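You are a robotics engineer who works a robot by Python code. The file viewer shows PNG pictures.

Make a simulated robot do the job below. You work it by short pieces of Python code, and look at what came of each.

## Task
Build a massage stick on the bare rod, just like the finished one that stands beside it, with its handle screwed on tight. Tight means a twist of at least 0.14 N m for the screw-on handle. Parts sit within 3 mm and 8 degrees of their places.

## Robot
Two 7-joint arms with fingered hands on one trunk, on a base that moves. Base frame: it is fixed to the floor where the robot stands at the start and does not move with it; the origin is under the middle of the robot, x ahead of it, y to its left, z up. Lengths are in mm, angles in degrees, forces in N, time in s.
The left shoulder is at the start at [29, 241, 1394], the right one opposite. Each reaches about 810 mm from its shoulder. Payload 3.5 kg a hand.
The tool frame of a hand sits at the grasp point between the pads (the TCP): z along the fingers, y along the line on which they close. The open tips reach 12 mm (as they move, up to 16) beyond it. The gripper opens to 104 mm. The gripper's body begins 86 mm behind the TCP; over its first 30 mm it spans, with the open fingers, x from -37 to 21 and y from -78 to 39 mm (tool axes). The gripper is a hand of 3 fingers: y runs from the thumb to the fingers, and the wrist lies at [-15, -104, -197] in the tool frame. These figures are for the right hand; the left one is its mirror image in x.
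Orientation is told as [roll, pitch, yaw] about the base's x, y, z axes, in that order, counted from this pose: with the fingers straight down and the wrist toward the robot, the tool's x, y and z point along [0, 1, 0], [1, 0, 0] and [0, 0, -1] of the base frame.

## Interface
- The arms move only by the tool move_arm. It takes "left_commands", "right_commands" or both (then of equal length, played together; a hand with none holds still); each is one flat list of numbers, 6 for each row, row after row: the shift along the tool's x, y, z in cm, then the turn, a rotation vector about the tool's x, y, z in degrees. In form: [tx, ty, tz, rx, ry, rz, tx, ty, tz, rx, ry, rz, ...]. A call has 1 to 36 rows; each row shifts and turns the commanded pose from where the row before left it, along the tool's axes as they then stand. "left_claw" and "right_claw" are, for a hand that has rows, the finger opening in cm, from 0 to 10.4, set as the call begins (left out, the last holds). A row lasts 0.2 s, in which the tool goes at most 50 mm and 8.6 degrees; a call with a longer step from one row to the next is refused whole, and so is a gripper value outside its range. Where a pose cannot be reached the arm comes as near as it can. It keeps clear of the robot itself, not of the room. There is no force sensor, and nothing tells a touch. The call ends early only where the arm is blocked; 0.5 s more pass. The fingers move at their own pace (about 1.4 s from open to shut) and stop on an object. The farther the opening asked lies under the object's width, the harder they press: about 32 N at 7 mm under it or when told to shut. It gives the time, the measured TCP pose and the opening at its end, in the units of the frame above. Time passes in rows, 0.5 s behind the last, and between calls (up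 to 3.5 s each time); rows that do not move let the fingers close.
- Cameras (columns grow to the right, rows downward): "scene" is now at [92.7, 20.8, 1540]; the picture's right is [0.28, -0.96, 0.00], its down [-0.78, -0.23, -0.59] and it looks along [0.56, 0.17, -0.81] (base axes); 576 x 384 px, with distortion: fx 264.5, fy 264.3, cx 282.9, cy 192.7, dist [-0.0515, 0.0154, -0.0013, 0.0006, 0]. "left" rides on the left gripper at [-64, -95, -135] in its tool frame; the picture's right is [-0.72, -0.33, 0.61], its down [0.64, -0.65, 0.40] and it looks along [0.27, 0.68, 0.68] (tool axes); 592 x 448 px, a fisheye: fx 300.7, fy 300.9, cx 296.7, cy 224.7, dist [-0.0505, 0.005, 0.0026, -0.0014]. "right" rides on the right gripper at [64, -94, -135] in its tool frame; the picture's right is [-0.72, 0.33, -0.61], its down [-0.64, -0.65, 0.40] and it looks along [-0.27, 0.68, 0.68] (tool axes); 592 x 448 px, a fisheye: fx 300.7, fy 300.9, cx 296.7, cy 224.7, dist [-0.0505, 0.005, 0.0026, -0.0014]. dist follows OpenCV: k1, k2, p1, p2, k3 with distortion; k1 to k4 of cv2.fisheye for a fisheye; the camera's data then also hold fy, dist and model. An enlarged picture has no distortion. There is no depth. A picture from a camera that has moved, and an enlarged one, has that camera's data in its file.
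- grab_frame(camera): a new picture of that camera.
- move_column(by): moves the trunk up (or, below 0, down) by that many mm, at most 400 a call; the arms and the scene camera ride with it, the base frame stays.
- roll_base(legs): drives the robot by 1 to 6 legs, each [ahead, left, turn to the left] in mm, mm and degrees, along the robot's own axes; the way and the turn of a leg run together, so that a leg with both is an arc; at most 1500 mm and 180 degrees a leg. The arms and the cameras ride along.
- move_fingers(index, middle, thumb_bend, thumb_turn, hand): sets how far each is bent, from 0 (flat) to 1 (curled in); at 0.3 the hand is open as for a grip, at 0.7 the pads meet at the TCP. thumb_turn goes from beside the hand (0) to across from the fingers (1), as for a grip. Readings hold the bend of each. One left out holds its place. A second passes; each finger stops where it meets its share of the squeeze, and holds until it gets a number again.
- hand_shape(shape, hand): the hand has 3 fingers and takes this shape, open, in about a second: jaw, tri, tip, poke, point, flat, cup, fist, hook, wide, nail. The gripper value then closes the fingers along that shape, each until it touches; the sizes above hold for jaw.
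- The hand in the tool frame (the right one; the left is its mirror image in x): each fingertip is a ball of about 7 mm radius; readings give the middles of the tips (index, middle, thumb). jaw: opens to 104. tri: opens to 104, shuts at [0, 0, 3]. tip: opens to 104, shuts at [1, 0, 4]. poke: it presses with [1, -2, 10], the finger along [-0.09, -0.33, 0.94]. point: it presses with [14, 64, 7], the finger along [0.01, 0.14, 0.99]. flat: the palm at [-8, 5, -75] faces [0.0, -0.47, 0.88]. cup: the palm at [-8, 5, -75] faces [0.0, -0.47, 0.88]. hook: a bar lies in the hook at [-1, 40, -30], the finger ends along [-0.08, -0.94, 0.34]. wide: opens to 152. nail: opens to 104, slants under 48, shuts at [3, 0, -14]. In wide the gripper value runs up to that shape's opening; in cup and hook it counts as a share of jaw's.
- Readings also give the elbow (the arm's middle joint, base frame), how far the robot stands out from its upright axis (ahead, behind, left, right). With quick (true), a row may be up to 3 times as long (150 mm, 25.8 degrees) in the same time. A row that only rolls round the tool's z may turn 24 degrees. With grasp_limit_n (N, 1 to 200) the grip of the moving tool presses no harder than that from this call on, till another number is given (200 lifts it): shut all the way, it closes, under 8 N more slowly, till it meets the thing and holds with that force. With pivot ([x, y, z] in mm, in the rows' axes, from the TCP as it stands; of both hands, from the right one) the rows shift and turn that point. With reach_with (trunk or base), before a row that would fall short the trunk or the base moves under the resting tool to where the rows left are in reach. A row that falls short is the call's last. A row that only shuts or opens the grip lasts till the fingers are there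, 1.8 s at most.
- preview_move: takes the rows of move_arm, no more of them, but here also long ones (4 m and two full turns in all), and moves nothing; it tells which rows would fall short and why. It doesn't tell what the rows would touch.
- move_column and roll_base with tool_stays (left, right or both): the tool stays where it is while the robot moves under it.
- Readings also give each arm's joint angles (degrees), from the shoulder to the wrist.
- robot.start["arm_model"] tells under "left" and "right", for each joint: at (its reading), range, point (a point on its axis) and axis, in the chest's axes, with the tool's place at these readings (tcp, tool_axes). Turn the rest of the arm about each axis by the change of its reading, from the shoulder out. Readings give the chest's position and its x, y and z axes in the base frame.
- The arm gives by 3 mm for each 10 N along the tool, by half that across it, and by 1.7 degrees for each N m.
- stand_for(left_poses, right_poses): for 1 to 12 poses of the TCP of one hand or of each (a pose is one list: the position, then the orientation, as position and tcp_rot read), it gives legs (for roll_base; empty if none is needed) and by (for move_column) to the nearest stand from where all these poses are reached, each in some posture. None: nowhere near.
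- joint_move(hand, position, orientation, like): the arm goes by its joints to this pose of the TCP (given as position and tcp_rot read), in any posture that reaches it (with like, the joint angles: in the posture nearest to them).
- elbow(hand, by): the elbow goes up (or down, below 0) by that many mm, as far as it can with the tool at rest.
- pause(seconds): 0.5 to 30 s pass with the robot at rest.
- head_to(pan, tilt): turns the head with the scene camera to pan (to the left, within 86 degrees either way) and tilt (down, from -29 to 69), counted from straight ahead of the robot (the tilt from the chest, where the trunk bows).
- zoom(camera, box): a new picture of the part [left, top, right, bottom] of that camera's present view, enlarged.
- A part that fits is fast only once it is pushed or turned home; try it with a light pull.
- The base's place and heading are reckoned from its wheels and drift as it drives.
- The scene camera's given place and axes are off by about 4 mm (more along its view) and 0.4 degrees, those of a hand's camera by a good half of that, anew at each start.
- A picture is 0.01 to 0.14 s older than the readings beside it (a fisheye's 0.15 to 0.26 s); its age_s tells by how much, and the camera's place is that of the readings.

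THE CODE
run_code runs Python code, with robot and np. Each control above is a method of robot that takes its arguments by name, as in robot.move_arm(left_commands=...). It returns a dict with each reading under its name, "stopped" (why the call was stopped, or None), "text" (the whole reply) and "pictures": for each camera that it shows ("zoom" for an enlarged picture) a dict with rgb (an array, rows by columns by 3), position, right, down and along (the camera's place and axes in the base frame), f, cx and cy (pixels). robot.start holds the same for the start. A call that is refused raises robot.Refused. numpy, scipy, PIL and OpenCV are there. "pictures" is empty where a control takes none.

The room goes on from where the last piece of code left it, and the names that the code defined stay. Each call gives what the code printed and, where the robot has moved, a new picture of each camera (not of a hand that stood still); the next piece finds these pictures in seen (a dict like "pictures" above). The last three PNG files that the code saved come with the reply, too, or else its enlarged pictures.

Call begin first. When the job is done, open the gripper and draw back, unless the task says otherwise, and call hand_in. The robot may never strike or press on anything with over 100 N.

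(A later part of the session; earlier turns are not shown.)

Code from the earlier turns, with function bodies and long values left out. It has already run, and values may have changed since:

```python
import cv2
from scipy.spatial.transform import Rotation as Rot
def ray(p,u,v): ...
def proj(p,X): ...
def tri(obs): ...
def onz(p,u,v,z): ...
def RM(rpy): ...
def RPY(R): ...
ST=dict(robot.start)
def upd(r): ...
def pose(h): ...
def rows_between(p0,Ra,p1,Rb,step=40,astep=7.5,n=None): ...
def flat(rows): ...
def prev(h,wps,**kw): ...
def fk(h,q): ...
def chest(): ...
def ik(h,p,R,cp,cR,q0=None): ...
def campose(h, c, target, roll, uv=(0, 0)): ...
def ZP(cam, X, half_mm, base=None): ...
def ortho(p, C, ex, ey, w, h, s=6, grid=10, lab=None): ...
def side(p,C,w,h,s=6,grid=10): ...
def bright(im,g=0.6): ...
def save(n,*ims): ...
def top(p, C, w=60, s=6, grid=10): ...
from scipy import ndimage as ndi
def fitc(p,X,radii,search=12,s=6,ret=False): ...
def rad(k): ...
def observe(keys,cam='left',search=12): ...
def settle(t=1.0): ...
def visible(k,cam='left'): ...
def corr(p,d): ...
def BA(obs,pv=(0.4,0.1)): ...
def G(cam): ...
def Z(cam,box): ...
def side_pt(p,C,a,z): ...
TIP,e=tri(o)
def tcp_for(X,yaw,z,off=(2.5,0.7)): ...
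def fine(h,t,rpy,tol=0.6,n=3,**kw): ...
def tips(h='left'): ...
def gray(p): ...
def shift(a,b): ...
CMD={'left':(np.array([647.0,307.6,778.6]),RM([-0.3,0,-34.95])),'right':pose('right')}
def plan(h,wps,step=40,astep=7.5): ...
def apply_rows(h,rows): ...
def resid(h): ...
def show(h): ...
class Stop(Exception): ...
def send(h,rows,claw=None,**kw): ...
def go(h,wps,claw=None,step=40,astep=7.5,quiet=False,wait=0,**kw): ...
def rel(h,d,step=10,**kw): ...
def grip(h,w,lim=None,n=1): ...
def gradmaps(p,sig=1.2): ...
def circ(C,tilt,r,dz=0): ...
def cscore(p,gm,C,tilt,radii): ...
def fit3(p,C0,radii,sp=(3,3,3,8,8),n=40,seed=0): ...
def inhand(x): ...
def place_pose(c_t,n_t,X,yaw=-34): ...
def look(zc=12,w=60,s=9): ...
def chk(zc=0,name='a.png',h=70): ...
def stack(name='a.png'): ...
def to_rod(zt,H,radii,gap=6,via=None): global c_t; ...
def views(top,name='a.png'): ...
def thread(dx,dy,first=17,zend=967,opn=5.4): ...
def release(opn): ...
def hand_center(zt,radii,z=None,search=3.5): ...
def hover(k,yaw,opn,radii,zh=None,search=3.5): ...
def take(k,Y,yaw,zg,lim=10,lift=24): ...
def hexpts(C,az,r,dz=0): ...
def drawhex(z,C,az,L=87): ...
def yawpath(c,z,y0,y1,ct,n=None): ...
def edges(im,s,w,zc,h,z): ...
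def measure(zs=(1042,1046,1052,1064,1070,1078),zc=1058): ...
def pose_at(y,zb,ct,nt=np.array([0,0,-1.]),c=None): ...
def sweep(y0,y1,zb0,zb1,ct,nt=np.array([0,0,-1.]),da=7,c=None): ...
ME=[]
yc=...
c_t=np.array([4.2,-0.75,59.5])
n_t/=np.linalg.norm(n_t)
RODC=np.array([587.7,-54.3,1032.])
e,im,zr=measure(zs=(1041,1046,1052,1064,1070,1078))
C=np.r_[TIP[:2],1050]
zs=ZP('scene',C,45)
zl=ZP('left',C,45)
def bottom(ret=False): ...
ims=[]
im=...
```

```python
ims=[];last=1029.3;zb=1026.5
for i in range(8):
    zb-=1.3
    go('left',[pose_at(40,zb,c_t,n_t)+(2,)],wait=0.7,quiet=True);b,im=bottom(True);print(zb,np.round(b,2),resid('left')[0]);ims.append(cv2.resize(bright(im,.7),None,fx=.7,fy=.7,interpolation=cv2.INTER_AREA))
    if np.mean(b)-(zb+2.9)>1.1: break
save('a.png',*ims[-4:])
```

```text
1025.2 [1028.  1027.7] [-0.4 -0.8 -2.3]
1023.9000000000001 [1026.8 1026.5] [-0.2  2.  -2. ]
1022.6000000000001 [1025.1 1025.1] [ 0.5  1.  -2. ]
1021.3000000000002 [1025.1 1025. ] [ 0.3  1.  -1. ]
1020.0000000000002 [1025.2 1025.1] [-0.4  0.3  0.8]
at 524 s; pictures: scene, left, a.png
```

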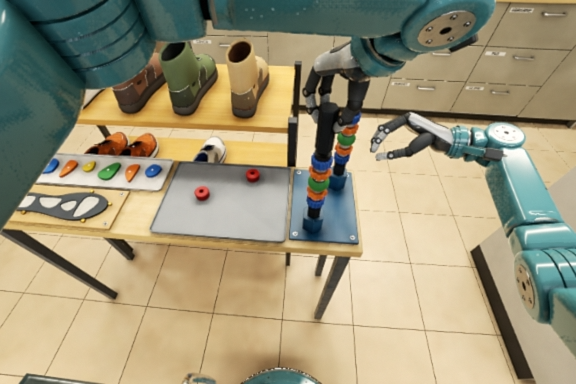

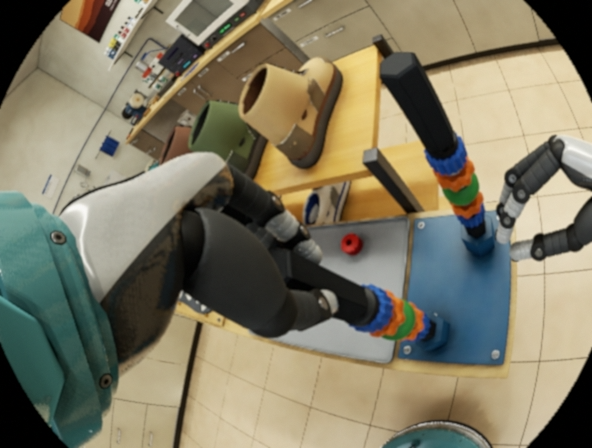

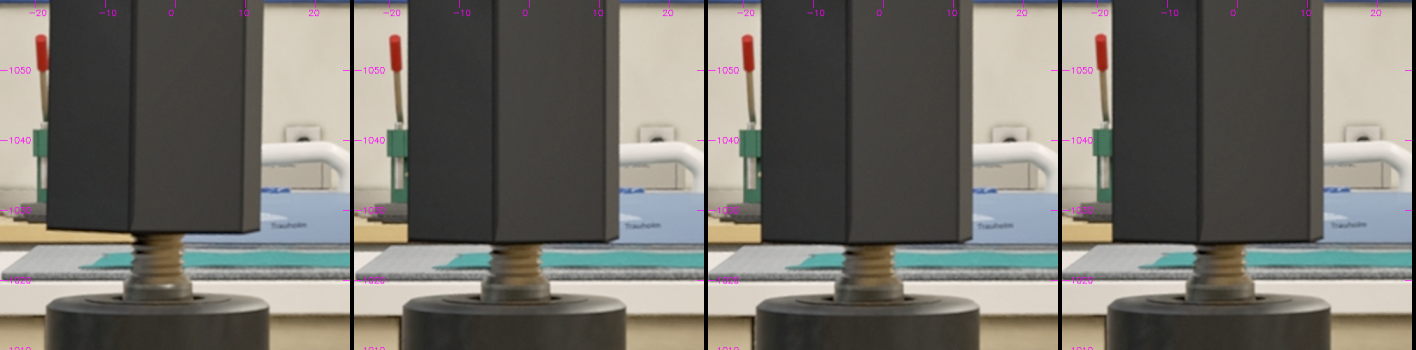

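```python
ims=[];yc=40;zb=1021.0
go('left',[pose_at(40,zb,c_t,n_t)],quiet=True)
for y in(-20,-80,-140):
    go('left',sweep(yc,y,zb,zb-0.2,c_t,n_t,da=6),wait=0.7);zb-=0.2;yc=y
    b,im=bottom(True);print(y,np.round(b,2),ST['left_fingertips']);ims.append(bright(im,.7))
save('a.png',*ims)
```

```text
left [586.1, -58.8, 1079.7] [2.0, -0.7, -20.0] res [ 0.5 -0.  -0.4] [ 0.1 -0.1  0. ] w 20.9 j [113, 13, -91, 99, 69, -77, 69] t 528.1
-20 [1025.1 1024.8] [[-6.0, 14.3, 3.4], [11.7, 17.8, 3.3], [0.6, -18.2, 2.7]]
left [582.6, -53.4, 1078.7] [1.9, -0.8, -80.1] res [ 0.9  0.7 -1.2] [-0.1 -0.1 -0.1] w 21.4 j [102, 19, -80, 86, 100, -64, -14] t 531.1
-80 [1024.8 1024.5] [[-6.0, 14.3, 3.4], [11.0, 18.5, 3.4], [0.9, -17.7, 3.0]]
left [583.6, -47.4, 1078.8] [1.6, -0.5, -139.8] res [-0.1  0.9 -0.9] [0.3 0.  0.2] w 21.3 j [102, -4, -77, 38, 121, -103, -90] t 534.3
-140 [1024.6 1024.5] [[-6.0, 14.3, 3.4], [10.8, 18.4, 2.8], [0.0, -18.1, 2.9]]
at 534 s; pictures: scene, left, a.png
```

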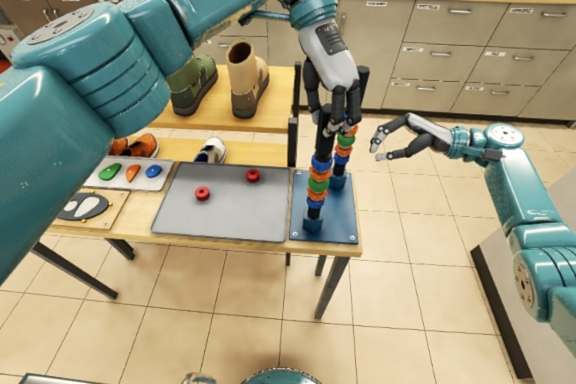

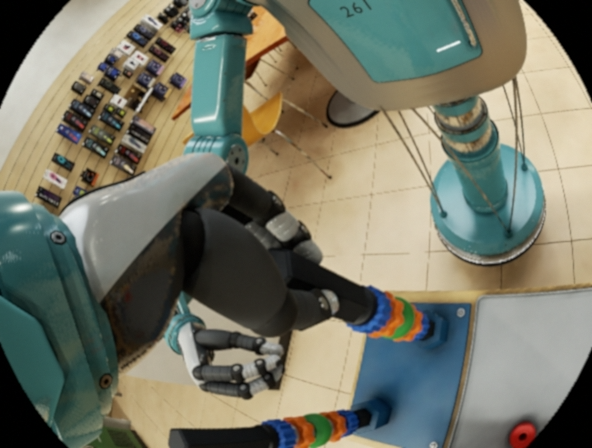

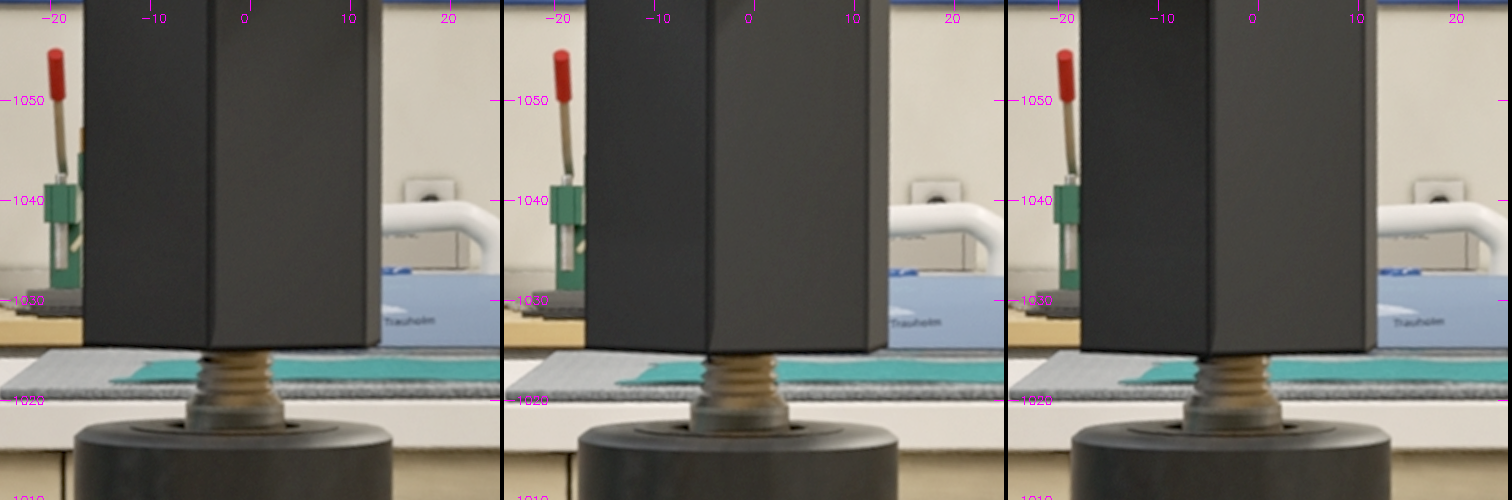

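```python
UP=np.array([0,0,-1.]);cs=np.array([2.5,-0.7,59.5])
def hexphase():
    # azimuth of the corner that faces the right camera, and axis offset
    C=np.r_[TIP[:2],1045];zr=ZP('right',C,36);s=10;im=side(zr,C,50,20,s,0);g=im.astype(float).mean(2)[40:160].mean(0)
    l,r=edges(im,s,50,1045,20,1045);c=(l+r)/2
    d=np.abs(ndi.gaussian_filter1d(g,2,order=1));xs=(np.arange(len(g))+.5)/s-25;d[np.abs(xs-c)>9]=0;a=xs[np.argmax(d)]-c
    return round(c,2),round(r-l,2),round(float(np.degrees(np.arcsin(a*0.94/16.2))),1)
grip('left',4.4,n=3);settle(0.8);print('free',hexphase(),bottom())
zb=1021.6;yc=-140
go('left',[pose_at(yc,zb,cs,UP)],quiet=True)
def stroke(y0,y1,lim=15,parts=1):
    global yc,zb
    go('left',sweep(yc,y0,zb,zb,cs,UP),quiet=True,wait=0.5);yc=y0
    grip('left',0,lim);settle(0.5);a=hexphase();f0=ST['left_fingertips']
    dz=1.25*(y1-y0)/360
    go('left',sweep(y0,y1,zb,zb+dz,cs,UP,da=6),quiet=True,wait=0.7);yc=y1;zb+=dz
    b=hexphase();rs=resid('left');f1=ST['left_fingertips']
    grip('left',4.4,n=3);settle(0.6);c=hexphase();bt,im=bottom(True)
    print('grip',a,'end',b,'free',c,'bottom',np.round(bt,2),'res',rs[0],np.round(rs[1],2).tolist());print('   ',f0,f1);return im
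ims=[bright(stroke(-6.7,-126.7),.7) for i in range(2)]
save('a.png',*ims)
```

```text
free (np.float64(-2.94), np.float64(29.63), -4.4) [1024.6, 1024.5]
grip (np.float64(-2.85), np.float64(29.52), -3.7) end (np.float64(-2.6), np.float64(29.04), -1.5) free (np.float64(-3.13), np.float64(29.05), -1.7) bottom [1024.1 1024.1] res [-0.6 -1.  -1.8] [-0.0, -0.0, -0.1]
    [[-7.1, 15.8, 3.8], [11.7, 17.2, 3.7], [0.3, -21.1, 2.9]] [[-7.1, 15.8, 3.8], [11.7, 17.2, 3.7], [0.3, -21.1, 2.9]]
grip (np.float64(-2.58), np.float64(28.69), -0.2) end (np.float64(-1.71), np.float64(29.34), 4.2) free (np.float64(-2.39), np.float64(28.83), 3.8) bottom [1023.7 1023.7] res [-1.1 -0.9 -0.8] [0.04, 0.22, -0.0]
    [[-6.1, 17.7, 4.1], [10.8, 17.8, 4.3], [0.2, -18.8, 2.8]] [[-6.4, 15.3, 4.5], [10.8, 17.8, 4.3], [-0.2, -19.2, 3.6]]
at 566 s; pictures: scene, left, a.png
```

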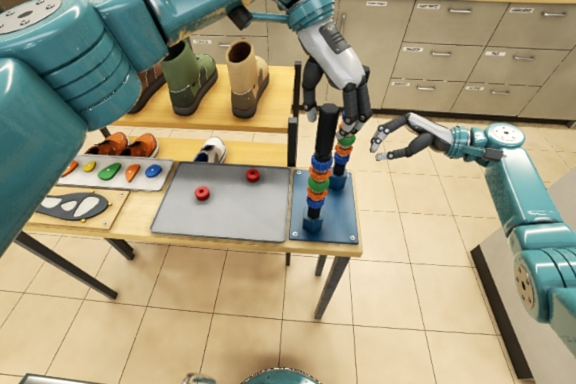

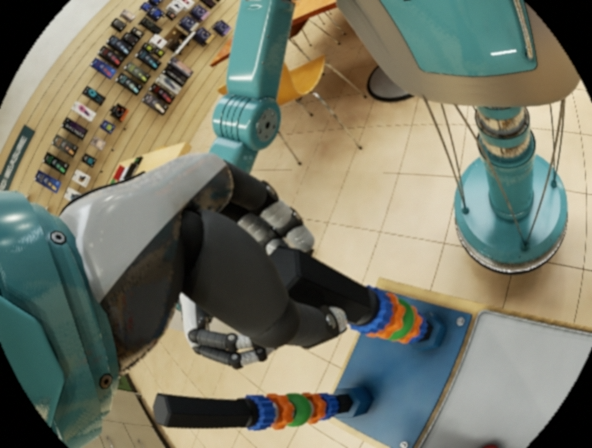

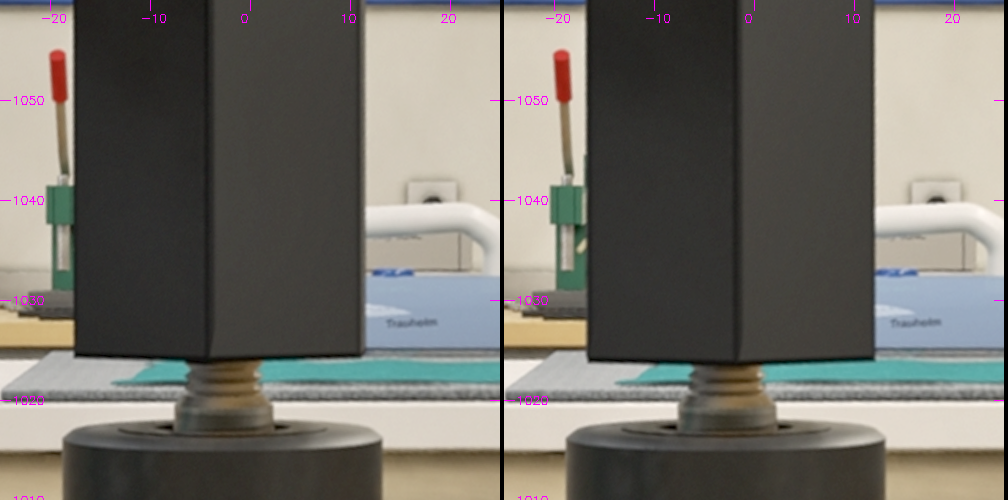

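```python
def hexphase():
    C=np.r_[TIP[:2],1045];zr=ZP('right',C,36);s=10;im=side(zr,C,50,20,s,0);g=im.astype(float).mean(2)[40:160].mean(0)
    l,r=edges(im,s,50,1045,20,1045);c=(l+r)/2
    d=np.abs(ndi.gaussian_filter1d(g,2,order=1));xs=(np.arange(len(g))+.5)/s-25;d[np.abs(xs-c)>9]=0;a=xs[np.argmax(d)]-c
    return round(float(c),2),round(float(r-l),2),round(float(np.degrees(np.arcsin(a*0.94/16.2))),1)
ims=[]
for i in range(6):
    ph=hexphase()[2];y0=(ph+45)%60-45-2
    b0=np.mean(bottom())
    ims.append(cv2.resize(bright(stroke(y0,y0-120),.7),None,fx=.7,fy=.7,interpolation=cv2.INTER_AREA))
    lag=(hexphase()[2]-ph+30)%60-30;print(i,'y0',y0,'lag',lag,'sank',b0-np.mean(bottom()))
    if abs(lag)>12: break
save('a.png',*ims[-4:])
```

```text
grip (-2.37, 29.61, 7.7) end (-2.35, 30.51, 11.0) free (-2.44, 30.33, 10.7) bottom [1023.3 1023.3] res [-1.7 -0.2 -0.7] [0.14, 0.04, 0.0]
    [[-6.8, 17.5, 4.0], [11.4, 17.5, 3.3], [-1.4, -18.9, 3.4]] [[-7.4, 15.7, 4.6], [11.4, 17.5, 3.3], [-1.4, -18.9, 3.4]]
0 y0 1.7999999999999972 lag 7.200000000000003 sank 0.4500000000000455
grip (-3.7, 30.65, 11.9) end (-3.46, 31.05, 13.8) free (-2.31, 30.81, 13.6) bottom [1022.8 1022.8] res [-2.7 -0.1  0.7] [-0.04, -0.09, -0.1]
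    [[-5.6, 17.9, 3.9], [11.0, 18.3, 4.1], [0.1, -19.4, 2.8]] [[-6.5, 17.1, 3.9], [11.0, 18.3, 4.1], [0.1, -19.4, 2.8]]
1 y0 9.0 lag 2.299999999999997 sank 0.5
grip (-4.39, 30.8, 13.5) end (-2.96, 32.23, 23.3) free (-2.85, 32.42, 24.0) bottom [1022.3 1022.4] res [-4.  -1.1  1. ] [-0.0, -0.0, -0.2]
    [[-7.4, 17.5, 4.0], [10.7, 17.9, 4.0], [0.0, -19.8, 3.3]] [[-7.0, 15.4, 3.7], [10.7, 17.9, 4.0], [0.2, -18.6, 3.8]]
2 y0 11.299999999999997 lag 10.700000000000003 sank 0.4500000000000455
grip (-2.81, 32.55, 27.5) end (-6.04, 32.08, -18.3) free (-2.95, 32.28, -15.8) bottom [1022.  1021.8] res [-6.   0.6  0.2] [-0.13, 0.04, 9.2]
    [[-6.1, 16.0, 4.0], [12.7, 19.4, 3.5], [-1.1, -19.2, 3.1]] [[-6.4, 14.9, 3.5], [10.2, 17.6, 4.3], [-0.3, -18.8, 2.8]]
3 y0 -38.0 lag 20.200000000000003 sank 0.4499999999999318
at 621 s; pictures: scene, left, a.png
```

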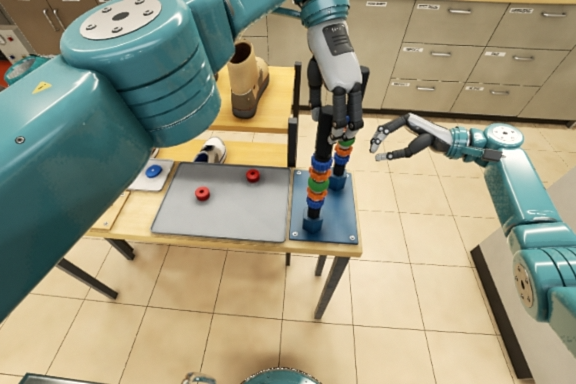

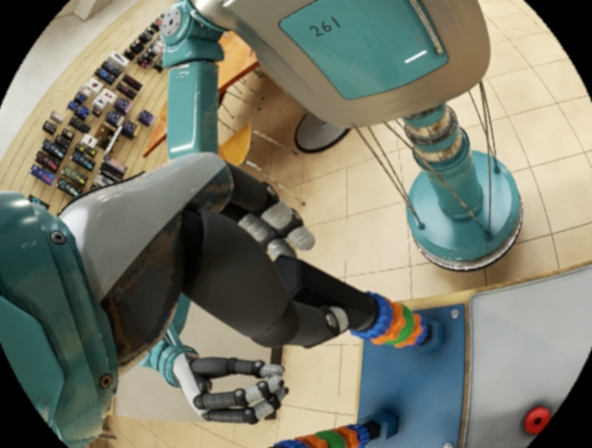

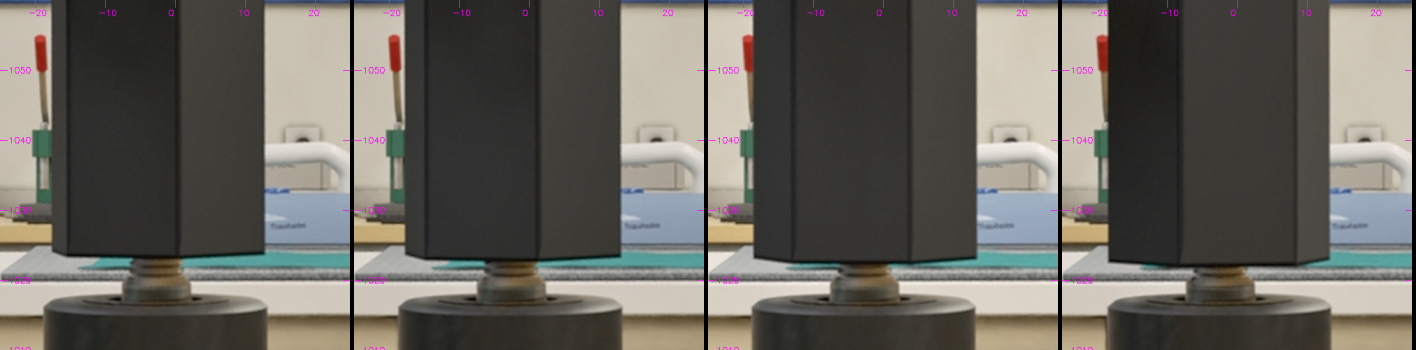

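```python
show('left')
def resync(n=3):
    ds=[];rs=[]
    for i in range(n):
        rel('left',[0,0,1.0 if i%2==0 else -1.0],wait=0.5,quiet=True);a,b=resid('left');ds.append(a);rs.append(b)
    d=np.mean(ds,0)-[0.2,0.3,-1.5];r=np.mean(rs,0)
    CMD['left']=(CMD['left'][0]+d,Rot.from_rotvec(np.radians(r)).as_matrix()@CMD['left'][1]);return d,r
CMD['left']=pose('left');t,R=pose('left');print('handle in tool',R.T@(np.r_[RODC[:2],t[2]]-t))
grip('left',5.6,n=2);settle(0.5);show('left')
yc=RPY(CMD['left'][1])[2]
go('left',sweep(yc,-100,zb,zb,cs,UP,da=5),wait=0.6);yc=-100
print(resync(4));go('left',[pose_at(yc,zb,cs,UP)],wait=0.6);print(hexphase(),bottom(),zb)
```

```text
left [580.0, -50.3, 1078.9] [0.1, -0.1, -148.8] res [-6.1  0.6  0.3] [-0.1  0.   9.2] w 42.6 j [106, -16, -84, 15, 124, -113, -107] t 620.9
handle in tool [ 6.3 -5.2  0. ]
left [580.0, -50.3, 1078.9] [0.1, -0.1, -148.8] res [0. 0. 0.] [0. 0. 0.] w 54.3 j [106, -16, -84, 15, 124, -113, -107] t 622.4
left [585.3, -54.4, 1079.6] [0.0, 0.3, -100.1] res [ 0.2 -1.1  1. ] [ 0.3 -0.1 -0.1] w 54.5 j [108, 13, -90, 70, 125, -69, -47] t 625.5
(array([-0.3, -0.9,  2.3]), array([ 0.3, -0.1, -0.1]))
left [586.2, -52.5, 1077.0] [0.1, -0.2, -100.1] res [ 1.1  0.8 -1.6] [-0.2 -0.1 -0.1] w 54.5 j [108, 14, -90, 70, 125, -69, -47] t 630.0
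(-2.97, 32.25, -15.8) [1022.0, 1021.9] 1019.1000000000003
at 630 s; pictures: scene, left, 1196_zoom.png, 1198_zoom.png
```

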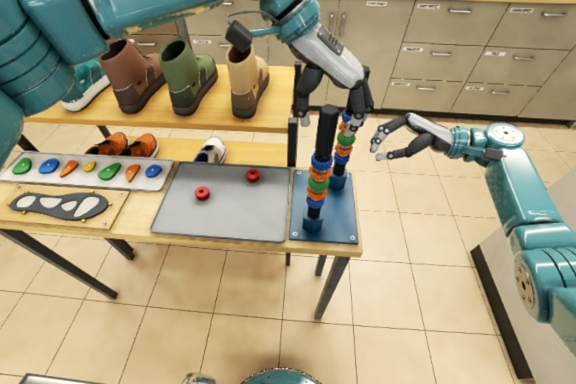

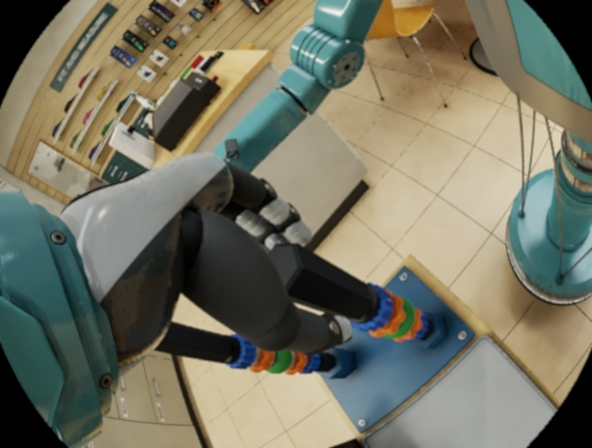

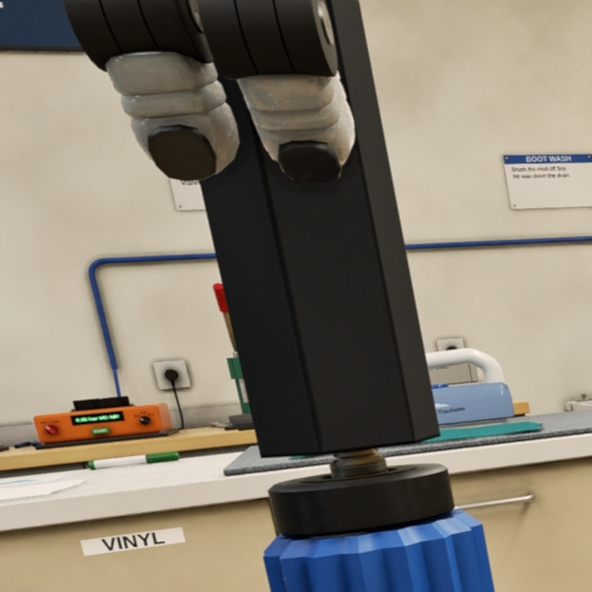

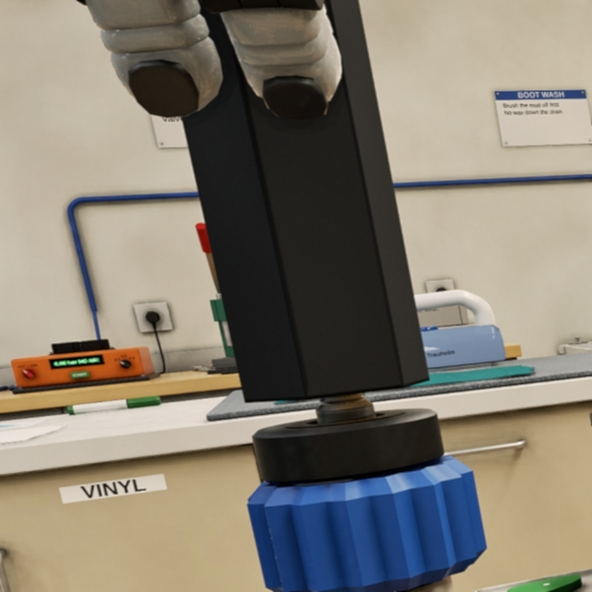

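```python
def wrap60(a): return (a+30)%60-30
def stroke2(amount=120,lim=15,y0=None):
    global yc,zb
    ph=hexphase()[2];b0=np.mean(bottom())
    if y0 is None: y0=(ph-2+30)%60-30
    y1=max(y0-amount,-120)
    go('left',sweep(yc,y0,zb,zb,cs,UP),quiet=True,wait=0.5);yc=y0
    d,r=resync(2);go('left',[pose_at(y0,zb,cs,UP)],quiet=True,wait=0.5)
    grip('left',0,lim);settle(0.5);a=hexphase();r0=resid('left')
    dz=1.25*(y1-y0)/360
    go('left',sweep(y0,y1,zb,zb+dz,cs,UP,da=5),quiet=True,wait=0.7);yc=y1;zb+=dz
    b=hexphase();rs=resid('left');f1=ST['left_fingertips']
    grip('left',4.6,n=3);settle(0.6);c=hexphase();bt,im=bottom(True)
    lag=wrap60(c[2]-ph-(y1-y0))
    print('y %.0f..%.0f'%(y0,y1),'sync',d,'grip',a,'end',b,'free',c,'bottom',np.round(bt,2),'sank %.2f lag %.1f'%(b0-np.mean(bt),lag),'res',rs[0],np.round(r0[1],2).tolist(),np.round(rs[1],2).tolist(),f1)
    return im,lag,rs[1][2]-r0[1][2]
ims=[]
for i in range(3):
    im,lag,tw=stroke2();ims.append(bright(im,.7))
    if abs(lag)>15 or tw>0.35: break
save('a.png',*ims)
```

```text
y -18..-120 sync [ 0.8  0.2 -0.5] grip (-4.31, 31.68, -17.7) end (-3.56, 28.69, -0.3) free (-3.68, 28.72, -0.2) bottom [1020.6 1020.7] sank 1.30 lag -2.2 res [-0.7 -2.  -1.8] [0.13, 0.06, 0.2] [0.22, -0.01, 0.0] [[-6.5, 15.8, 4.4], [9.6, 16.9, 5.0], [0.3, -20.9, 3.0]]
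y -2..-120 sync [-1.2 -0.7  1. ] grip (-4.92, 29.66, 0.9) end (-2.79, 28.78, 2.5) free (-3.45, 28.66, 0.3) bottom [1020.3 1020.4] sank 0.30 lag -1.7 res [-1.7 -1.9 -1.7] [-0.11, -0.4, 0.2] [-0.29, -0.3, 0.3] [[-5.1, 15.6, 5.4], [11.4, 16.7, 4.2], [0.6, -20.9, 3.6]]
y -2..-120 sync [-0.4 -1.8 -0. ] grip (-3.01, 28.67, 0.5) end (-3.95, 28.69, 1.0) free (-3.06, 28.71, 1.4) bottom [1019.7 1019.7] sank 0.65 lag -0.6 res [-0.6 -0.4 -0.6] [0.09, -0.2, 0.3] [0.17, -0.1, 0.5] [[-6.1, 16.8, 4.4], [11.3, 18.0, 4.7], [-0.5, -20.0, 3.3]]
at 682 s; pictures: scene, left, a.png
```

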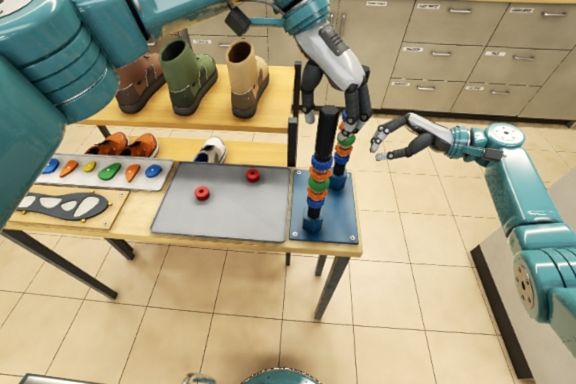

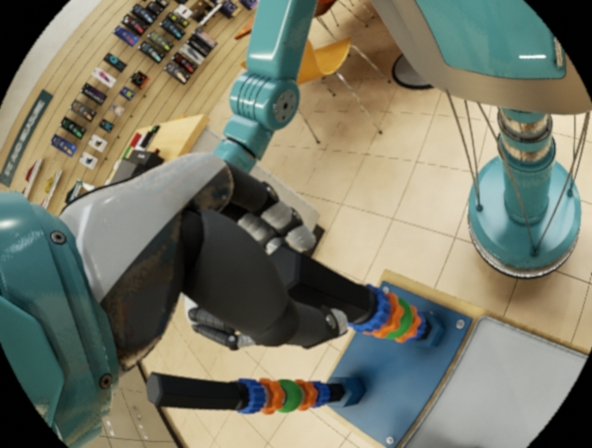

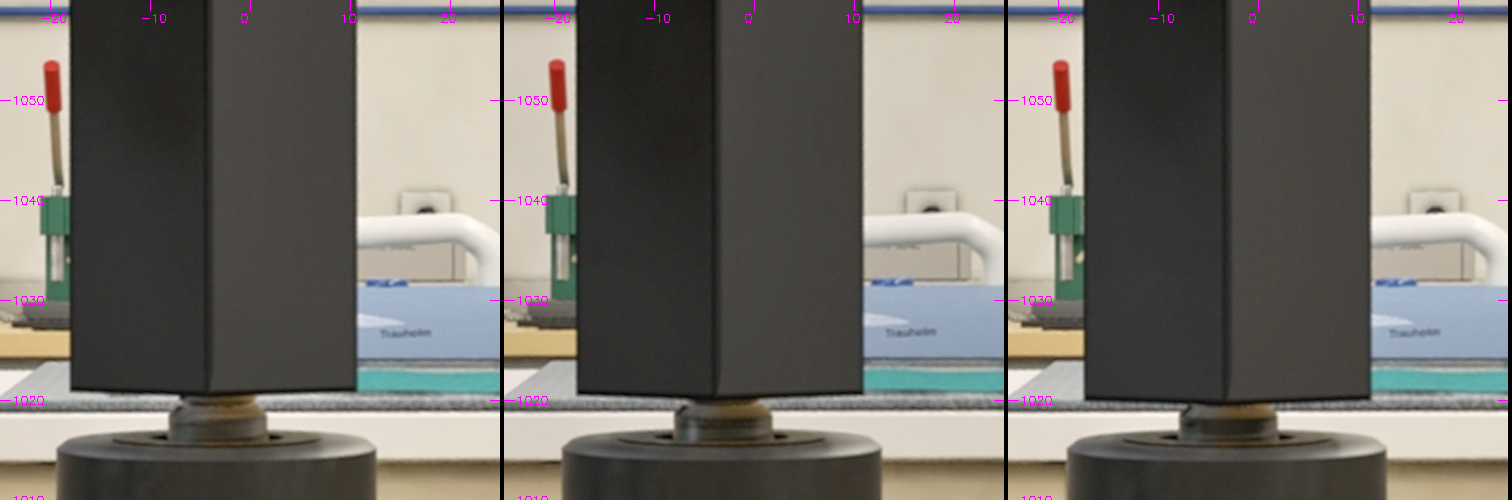

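```python
ims=[]
for i in range(7):
    im,lag,tw=stroke2(60);ims.append(cv2.resize(bright(im,.7),None,fx=.7,fy=.7,interpolation=cv2.INTER_AREA))
    if abs(lag)>9 or tw>0.35: break
save('a.png',*ims[-4:])
```

```text
y -1..-61 sync [-0.5 -0.4  0.3] grip (-3.3, 28.67, 1.2) end (-2.92, 28.82, -1.4) free (-3.24, 28.71, -1.7) bottom [1019.5 1019.7] sank 0.10 lag -3.1 res [-0.9 -1.2 -2. ] [0.2, -0.0, -0.1] [0.33, -0.39, -0.2] [[-6.1, 17.5, 3.4], [10.8, 17.9, 3.1], [-0.6, -20.2, 3.0]]
y -4..-64 sync [ 1.2 -0.7  0.5] grip (-4.06, 28.65, 1.7) end (-3.98, 28.61, 2.1) free (-3.0, 28.71, -0.8) bottom [1019. 1019.] sank 0.60 lag 0.9 res [ 0.6 -0.3 -1.7] [0.39, -0.12, 0.4] [0.22, 0.22, 0.4] [[-5.9, 17.5, 4.3], [10.8, 16.0, 4.9], [0.8, -21.2, 3.1]]
y -3..-63 sync [-0.3 -0.5  0.2] grip (-3.69, 28.67, 2.8) end (-3.92, 28.7, 3.2) free (-2.8, 28.85, 3.8) bottom [1019.  1019.1] sank -0.05 lag 4.6 res [-0.1 -0.5 -0.7] [0.2, -0.01, -0.1] [0.05, -0.09, -0.1] [[-5.9, 18.2, 3.9], [11.3, 17.1, 4.8], [-0.8, -20.1, 3.3]]
y 2..-58 sync [-0.9 -0.8 -0.1] grip (-3.53, 28.66, 3.2) end (-1.84, 30.63, 11.7) free (-3.03, 30.44, 8.3) bottom [1019.  1019.1] sank 0.00 lag 4.5 res [ 0.8 -0.8 -0.7] [-0.41, 0.19, 0.4] [-0.2, -0.24, 0.3] [[-7.2, 15.0, 4.3], [10.7, 15.8, 4.1], [-0.9, -21.2, 2.5]]
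y 6..-54 sync [ 0.3 -0.8  0.7] grip (-3.08, 30.43, 11.8) end (-3.06, 30.76, -13.7) free (-3.8, 31.51, -12.2) bottom [1019. 1019.] sank 0.05 lag -20.5 res [ 0.1 -0.9 -0.9] [-0.19, -0.12, -0.3] [0.12, -0.16, 0.7] [[-6.7, 14.6, 3.5], [10.4, 16.2, 3.1], [-6.2, -17.9, 3.6]]
at 751 s; pictures: scene, left, a.png
```

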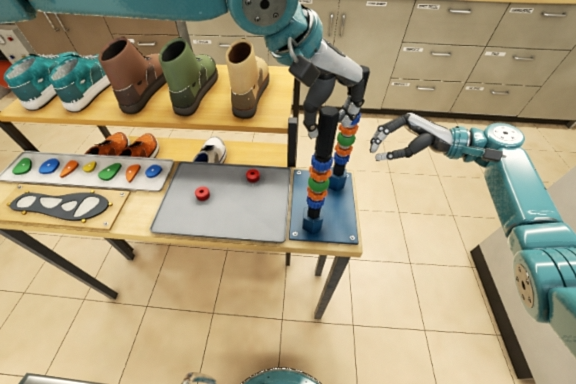

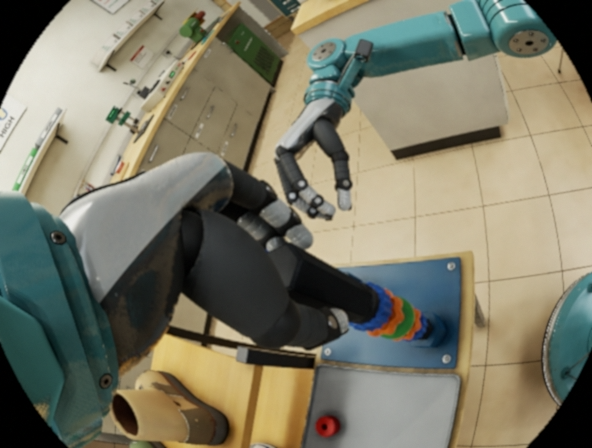

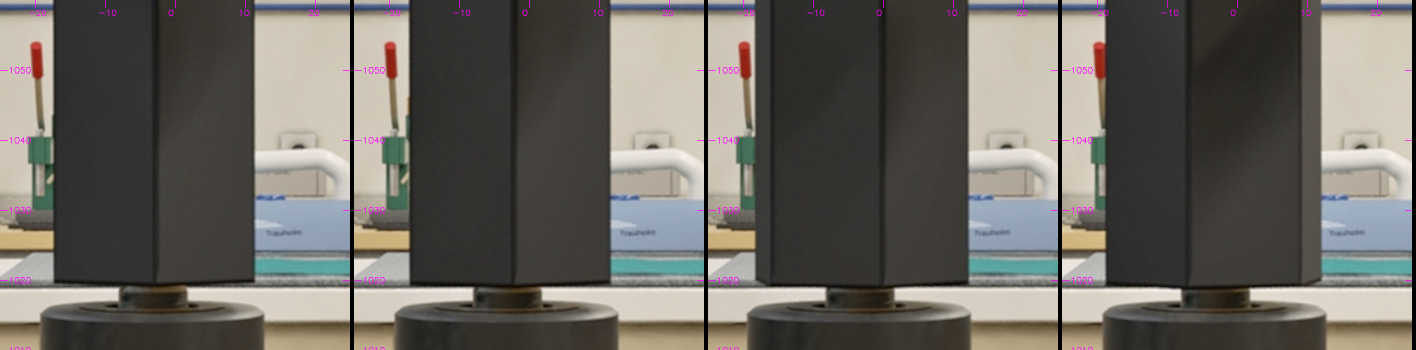

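```python
ph=hexphase();print(ph);y0=-15.
go('left',sweep(yc,y0,zb,zb,cs,UP),quiet=True,wait=0.5);yc=y0
print(resync(4));go('left',[pose_at(y0,zb,cs,UP)],quiet=True,wait=0.5)
grip('left',0,18);settle(0.6);print('gripped',hexphase(),np.round(resid('left')[1],2).tolist(),ST['left_fingertips'])
LOG=[]
for i in range(1,9):
    y=y0-3*i
    go('left',[pose_at(y,zb,cs,UP)],quiet=True,wait=0.6);yc=y
    h=hexphase();r=resid('left');LOG.append((y,h,r));print(y,h,r[0],np.round(r[1],2).tolist(),ST['left_fingertips'],ST['left_width'])
```

```text
(-3.61, 31.06, -12.9)
(array([ 0.3, -0.8,  0.1]), array([-0.1, -0.2, -0.2]))
gripped (-4.08, 31.09, -9.6) [0.22, 0.05, 0.3] [[-4.7, 16.8, 3.1], [11.1, 17.0, 3.2], [0.2, -21.2, 3.6]]
-18.0 (-3.94, 31.11, -10.1) [ 0.3  0.2 -1.8] [0.41, -0.03, 0.3] [[-4.7, 16.8, 3.1], [10.5, 15.4, 2.9], [-1.4, -20.9, 2.7]] 22.4
-21.0 (-4.3, 30.77, -10.2) [-0.5  0.2 -1.6] [0.32, -0.01, 0.5] [[-4.7, 16.8, 3.1], [10.5, 15.4, 2.9], [-1.3, -20.1, 3.4]] 21.9
-24.0 (-3.82, 31.38, -8.8) [-0.1 -0.7 -1.5] [-0.08, -0.18, 0.3] [[-5.8, 16.3, 3.6], [11.9, 17.0, 3.9], [0.3, -19.9, 2.9]] 20.8
-27.0 (-2.8, 30.62, -9.9) [ 0.6  0.6 -1.9] [-0.27, -0.09, 0.5] [[-6.7, 15.0, 3.5], [11.6, 15.4, 4.1], [-0.6, -18.9, 2.9]] 20.6
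-30.0 (-2.74, 30.46, -9.4) [ 0.3 -0.6 -0.7] [0.12, -0.19, 0.4] [[-5.8, 13.7, 3.2], [11.6, 15.4, 4.1], [-0.2, -18.3, 2.8]] 20.7
-33.0 (-2.56, 30.42, -9.3) [ 0.4 -0.4 -0.7] [0.11, -0.19, 0.6] [[-5.8, 13.7, 3.2], [11.6, 15.4, 4.1], [-0.7, -19.6, 3.4]] 20.7
-36.0 (-2.25, 30.44, -9.3) [ 0.4 -1.  -0.7] [0.16, -0.12, 0.5] [[-5.8, 13.7, 3.2], [11.9, 15.9, 2.9], [-0.6, -19.5, 3.2]] 20.6
-39.0 (-1.73, 30.62, -8.7) [ 0.9 -0.9 -0.7] [0.09, -0.2, 0.8] [[-7.1, 13.5, 3.3], [11.1, 16.5, 2.8], [-1.7, -19.2, 3.1]] 20.6
at 770 s; pictures: scene, left, 1451_zoom.png, 1455_zoom.png, 1459_zoom.png
```

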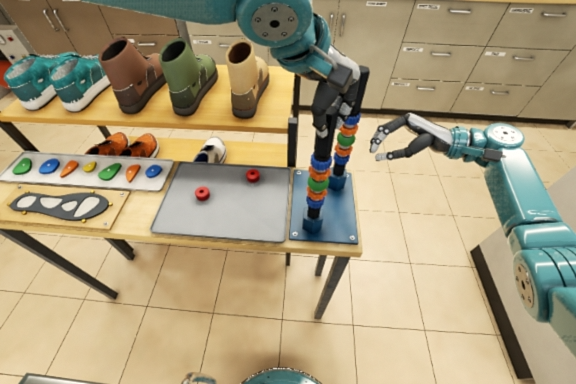

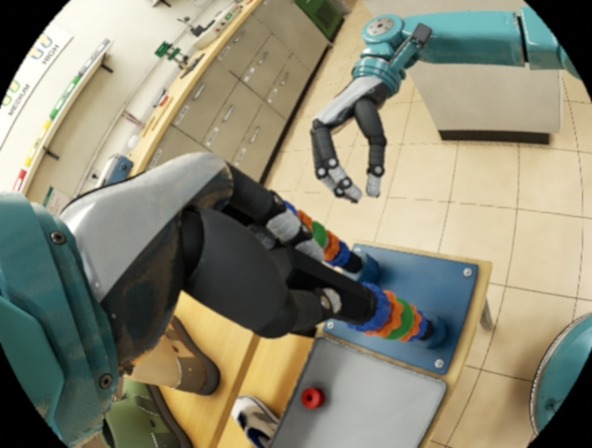

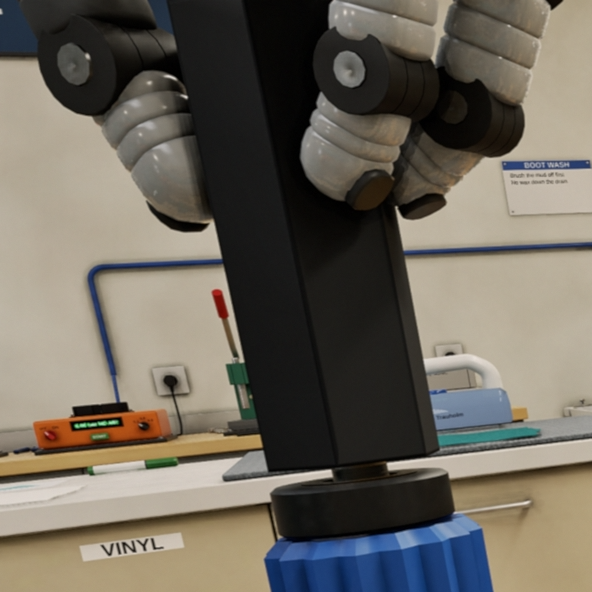

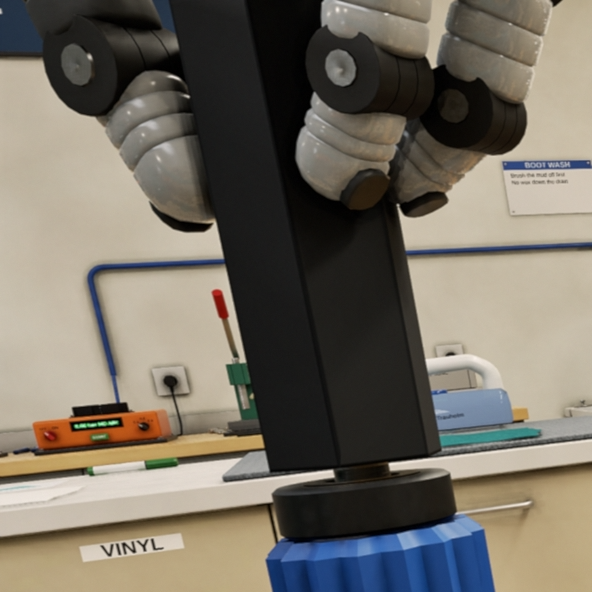

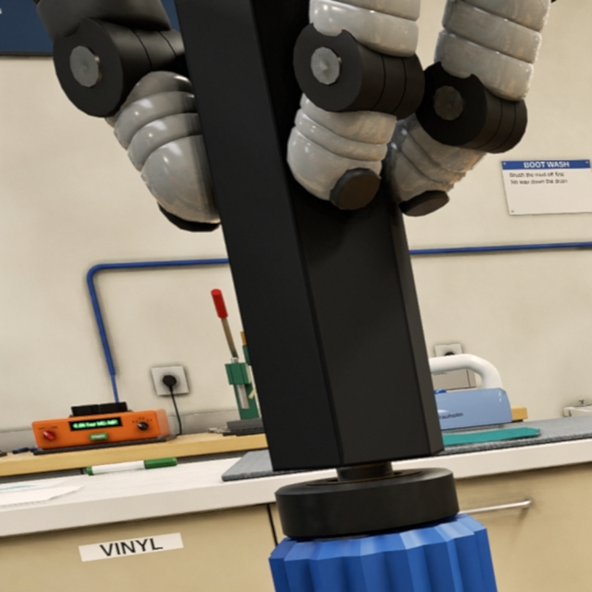

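```python
def rawp(cam): return robot.grab_frame(camera=cam)['pictures'][cam]
def springback(a,b):
    # rotation of the left camera between two frames, from far background features, in base axes (deg)
    ga=cv2.cvtColor(np.ascontiguousarray(a['rgb']),cv2.COLOR_RGB2GRAY);gb=cv2.cvtColor(np.ascontiguousarray(b['rgb']),cv2.COLOR_RGB2GRAY)
    m=np.zeros_like(ga);cv2.circle(m,(296,224),270,255,-1)
    cv2.fillPoly(m,[np.array([[0,170],[170,135],[240,140],[330,215],[500,235],[500,400],[440,448],[0,448]])],0)
    pts=cv2.goodFeaturesToTrack(ga,400,0.01,6,mask=m);p2,st,_=cv2.calcOpticalFlowPyrLK(ga,gb,pts,None,winSize=(17,17),maxLevel=2)
    pts=pts[st[:,0]==1,0];p2=p2[st[:,0]==1,0]
    A=np.array([ray(a,*u)[1] for u in pts]);B=np.array([ray(a,*u)[1] for u in p2]);k=np.ones(len(A),bool)
    for _ in range(5):
        Q,_r=Rot.align_vectors(A[k],B[k]);e=np.degrees(np.linalg.norm(Q.apply(B)-A,axis=1));k=e<max(np.median(e)*1.5,0.02)
    return np.round(np.degrees(Q.as_rotvec()),3).tolist(),int(k.sum()),round(float(np.median(e)),3)
settle(0.6);a=rawp('left');r1=resid('left')
grip('left',4.6,n=3);settle(1.0);b=rawp('left');r2=resid('left')
print('spring-back',springback(a,b),np.round(r2[1]-r1[1],2).tolist(),r2[0]-r1[0],hexphase())
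grip('left',5.2,n=3);settle(1.0);c=rawp('left');print('control (no load)',springback(b,c))
```

```text
spring-back ([0.15, -0.079, -0.46], 192, 0.066) [0.05, 0.22, -0.6] [0.3 0.5 0. ] (-3.95, 31.15, -11.0)
control (no load) ([0.019, -0.021, 0.007], 182, 0.064)
at 776 s; pictures: scene, left, 1467_zoom.png
```

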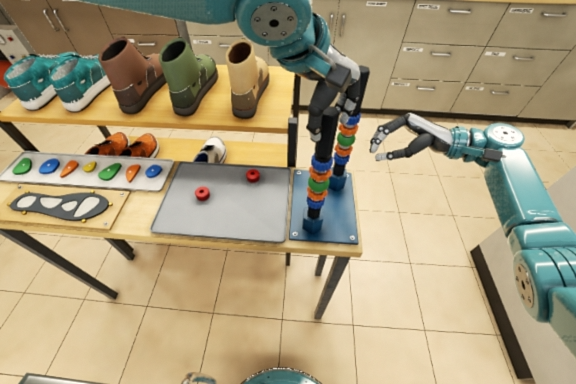

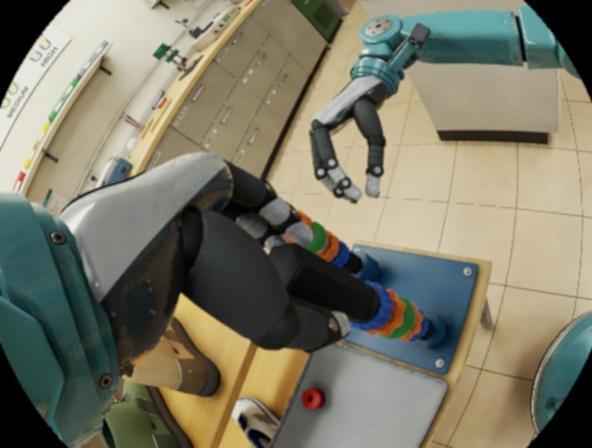

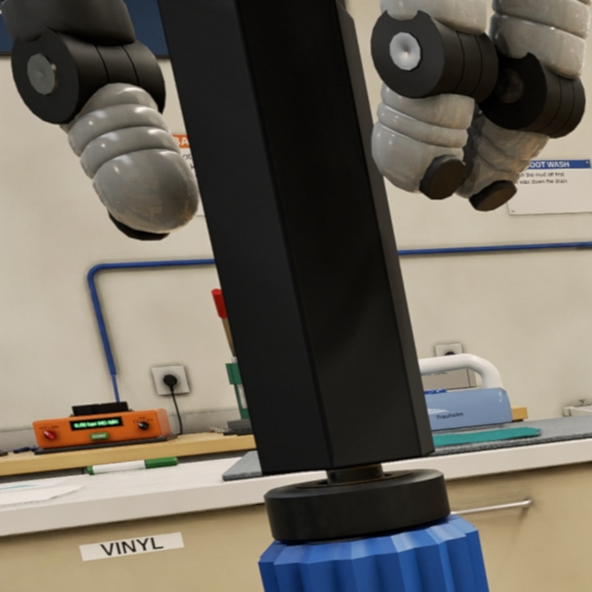

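```python
def both(tag):
    ims=[]
    for zc in(1040,828):
        C=np.r_[TIP[:2],zc];zr=ZP('right',C,30);ims.append(bright(side(zr,C,46,22,10,0),.5))
    im=np.vstack(ims).copy();cv2.putText(im,tag,(5,18),0,.6,(255,0,255),2);return im
i0=both('before')
y0=-14.
go('left',sweep(yc,y0,zb,zb,cs,UP),quiet=True,wait=0.5);yc=y0
print(resync(4));go('left',[pose_at(y0,zb,cs,UP)],quiet=True,wait=0.5)
grip('left',0,26);settle(0.8)
go('left',sweep(y0,y0-20,zb,zb,cs,UP,da=2.5),wait=1.0);yc=y0-20
i1=both('loaded');a=rawp('left');r1=resid('left');print(ST['left_fingertips'],hexphase())
grip('left',5.2,n=3);settle(1.0);b=rawp('left');r2=resid('left')
print('spring-back',springback(a,b),np.round(r2[1]-r1[1],2).tolist(),r2[0]-r1[0],hexphase())
save('a.png',i0,i1,both('after'))
```

```text
(array([ 0.1,  1. , -0. ]), array([-0.1, -0.2,  0.2]))
left [587.7, -57.4, 1075.3] [0.1, 0.4, -33.7] res [ 0.8 -1.9 -1.1] [0.3 0.3 0.3] w 18.8 j [129, 14, -112, 98, 88, -49, 56] t 788.9
[[-5.9, 16.2, 3.0], [10.6, 15.6, 3.6], [-2.8, -18.5, 2.6]] (-2.22, 30.78, -9.8)
spring-back ([0.028, -0.16, -0.333], 215, 0.099) [0.22, -0.03, -0.5] [ 1.8  0.7 -0.2] (-3.91, 31.33, -11.8)
at 792 s; pictures: scene, left, a.png
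```

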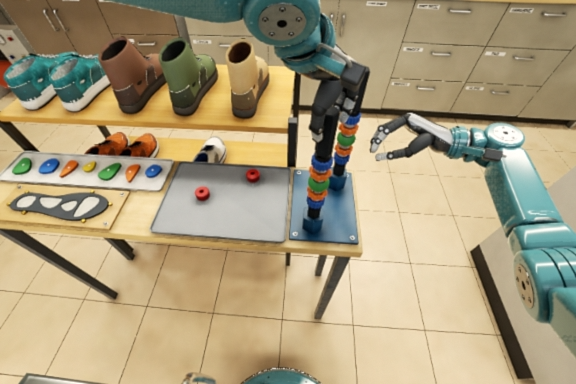

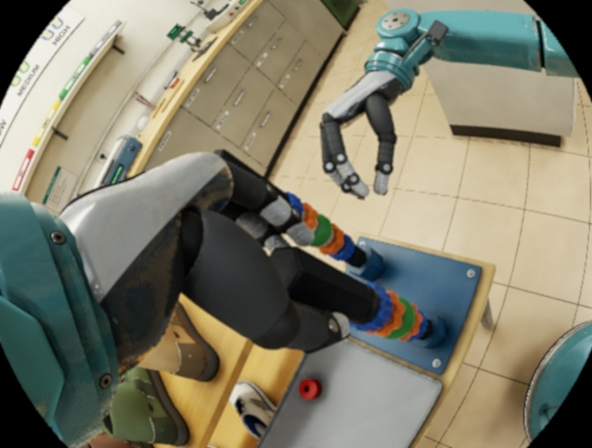

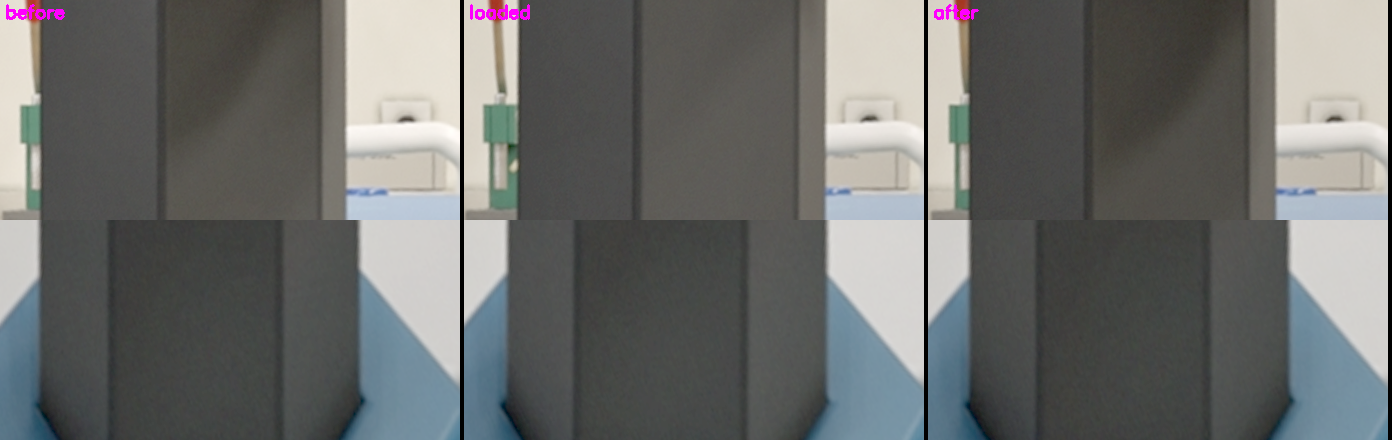

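```python
grip('left',6.5,n=2)
p=CMD['left'][0]
go('left',[(np.r_[p[:2],1145],None,12),([570,100,1140],[0,0,-30],25),([540,230,1030],[0,0,-15],30)],wait=0.5)
CMD['right']=pose('right')
t,R=campose('right',np.array([545,-345,1010.]),[655,-87,980],0,(-26,-8));print(t,RPY(R))
go('right',[(t,R,20)],wait=1.2)
pr=G('right')
SA=np.array([727.,-117.,0]);ims=[]
for C0 in(np.r_[TIP[:2],0],SA):
    col=[]
    for zc in(1070,980,890):
        C=C0+[0,0,zc];z=ZP('right',C,52,pr);col.append(bright(side(z,C,80,90,4),.7))
    ims.append(np.vstack(col))
save('a.png',*ims)
```

```text
left [542.4, 230.6, 1032.7] [0.0, 0.1, -15.0] res [2.4 0.6 2.7] [ 0.   0.1 -0. ] w 64.1 j [136, 67, -125, 129, 72, -56, 53] t 797.4
[ 667.6 -239.6  938. ] [ 44.8 -31.2  23.1]
right [668.0, -240.0, 937.5] [45.1, -31.5, 23.0] res [ 0.4 -0.4 -0.5] [ 0.3 -0.2  0.1] w 5.5 j [38, 29, -6, 70, 103, -65, -37] t 799.8
at 800 s; pictures: scene, right, left, a.png
```

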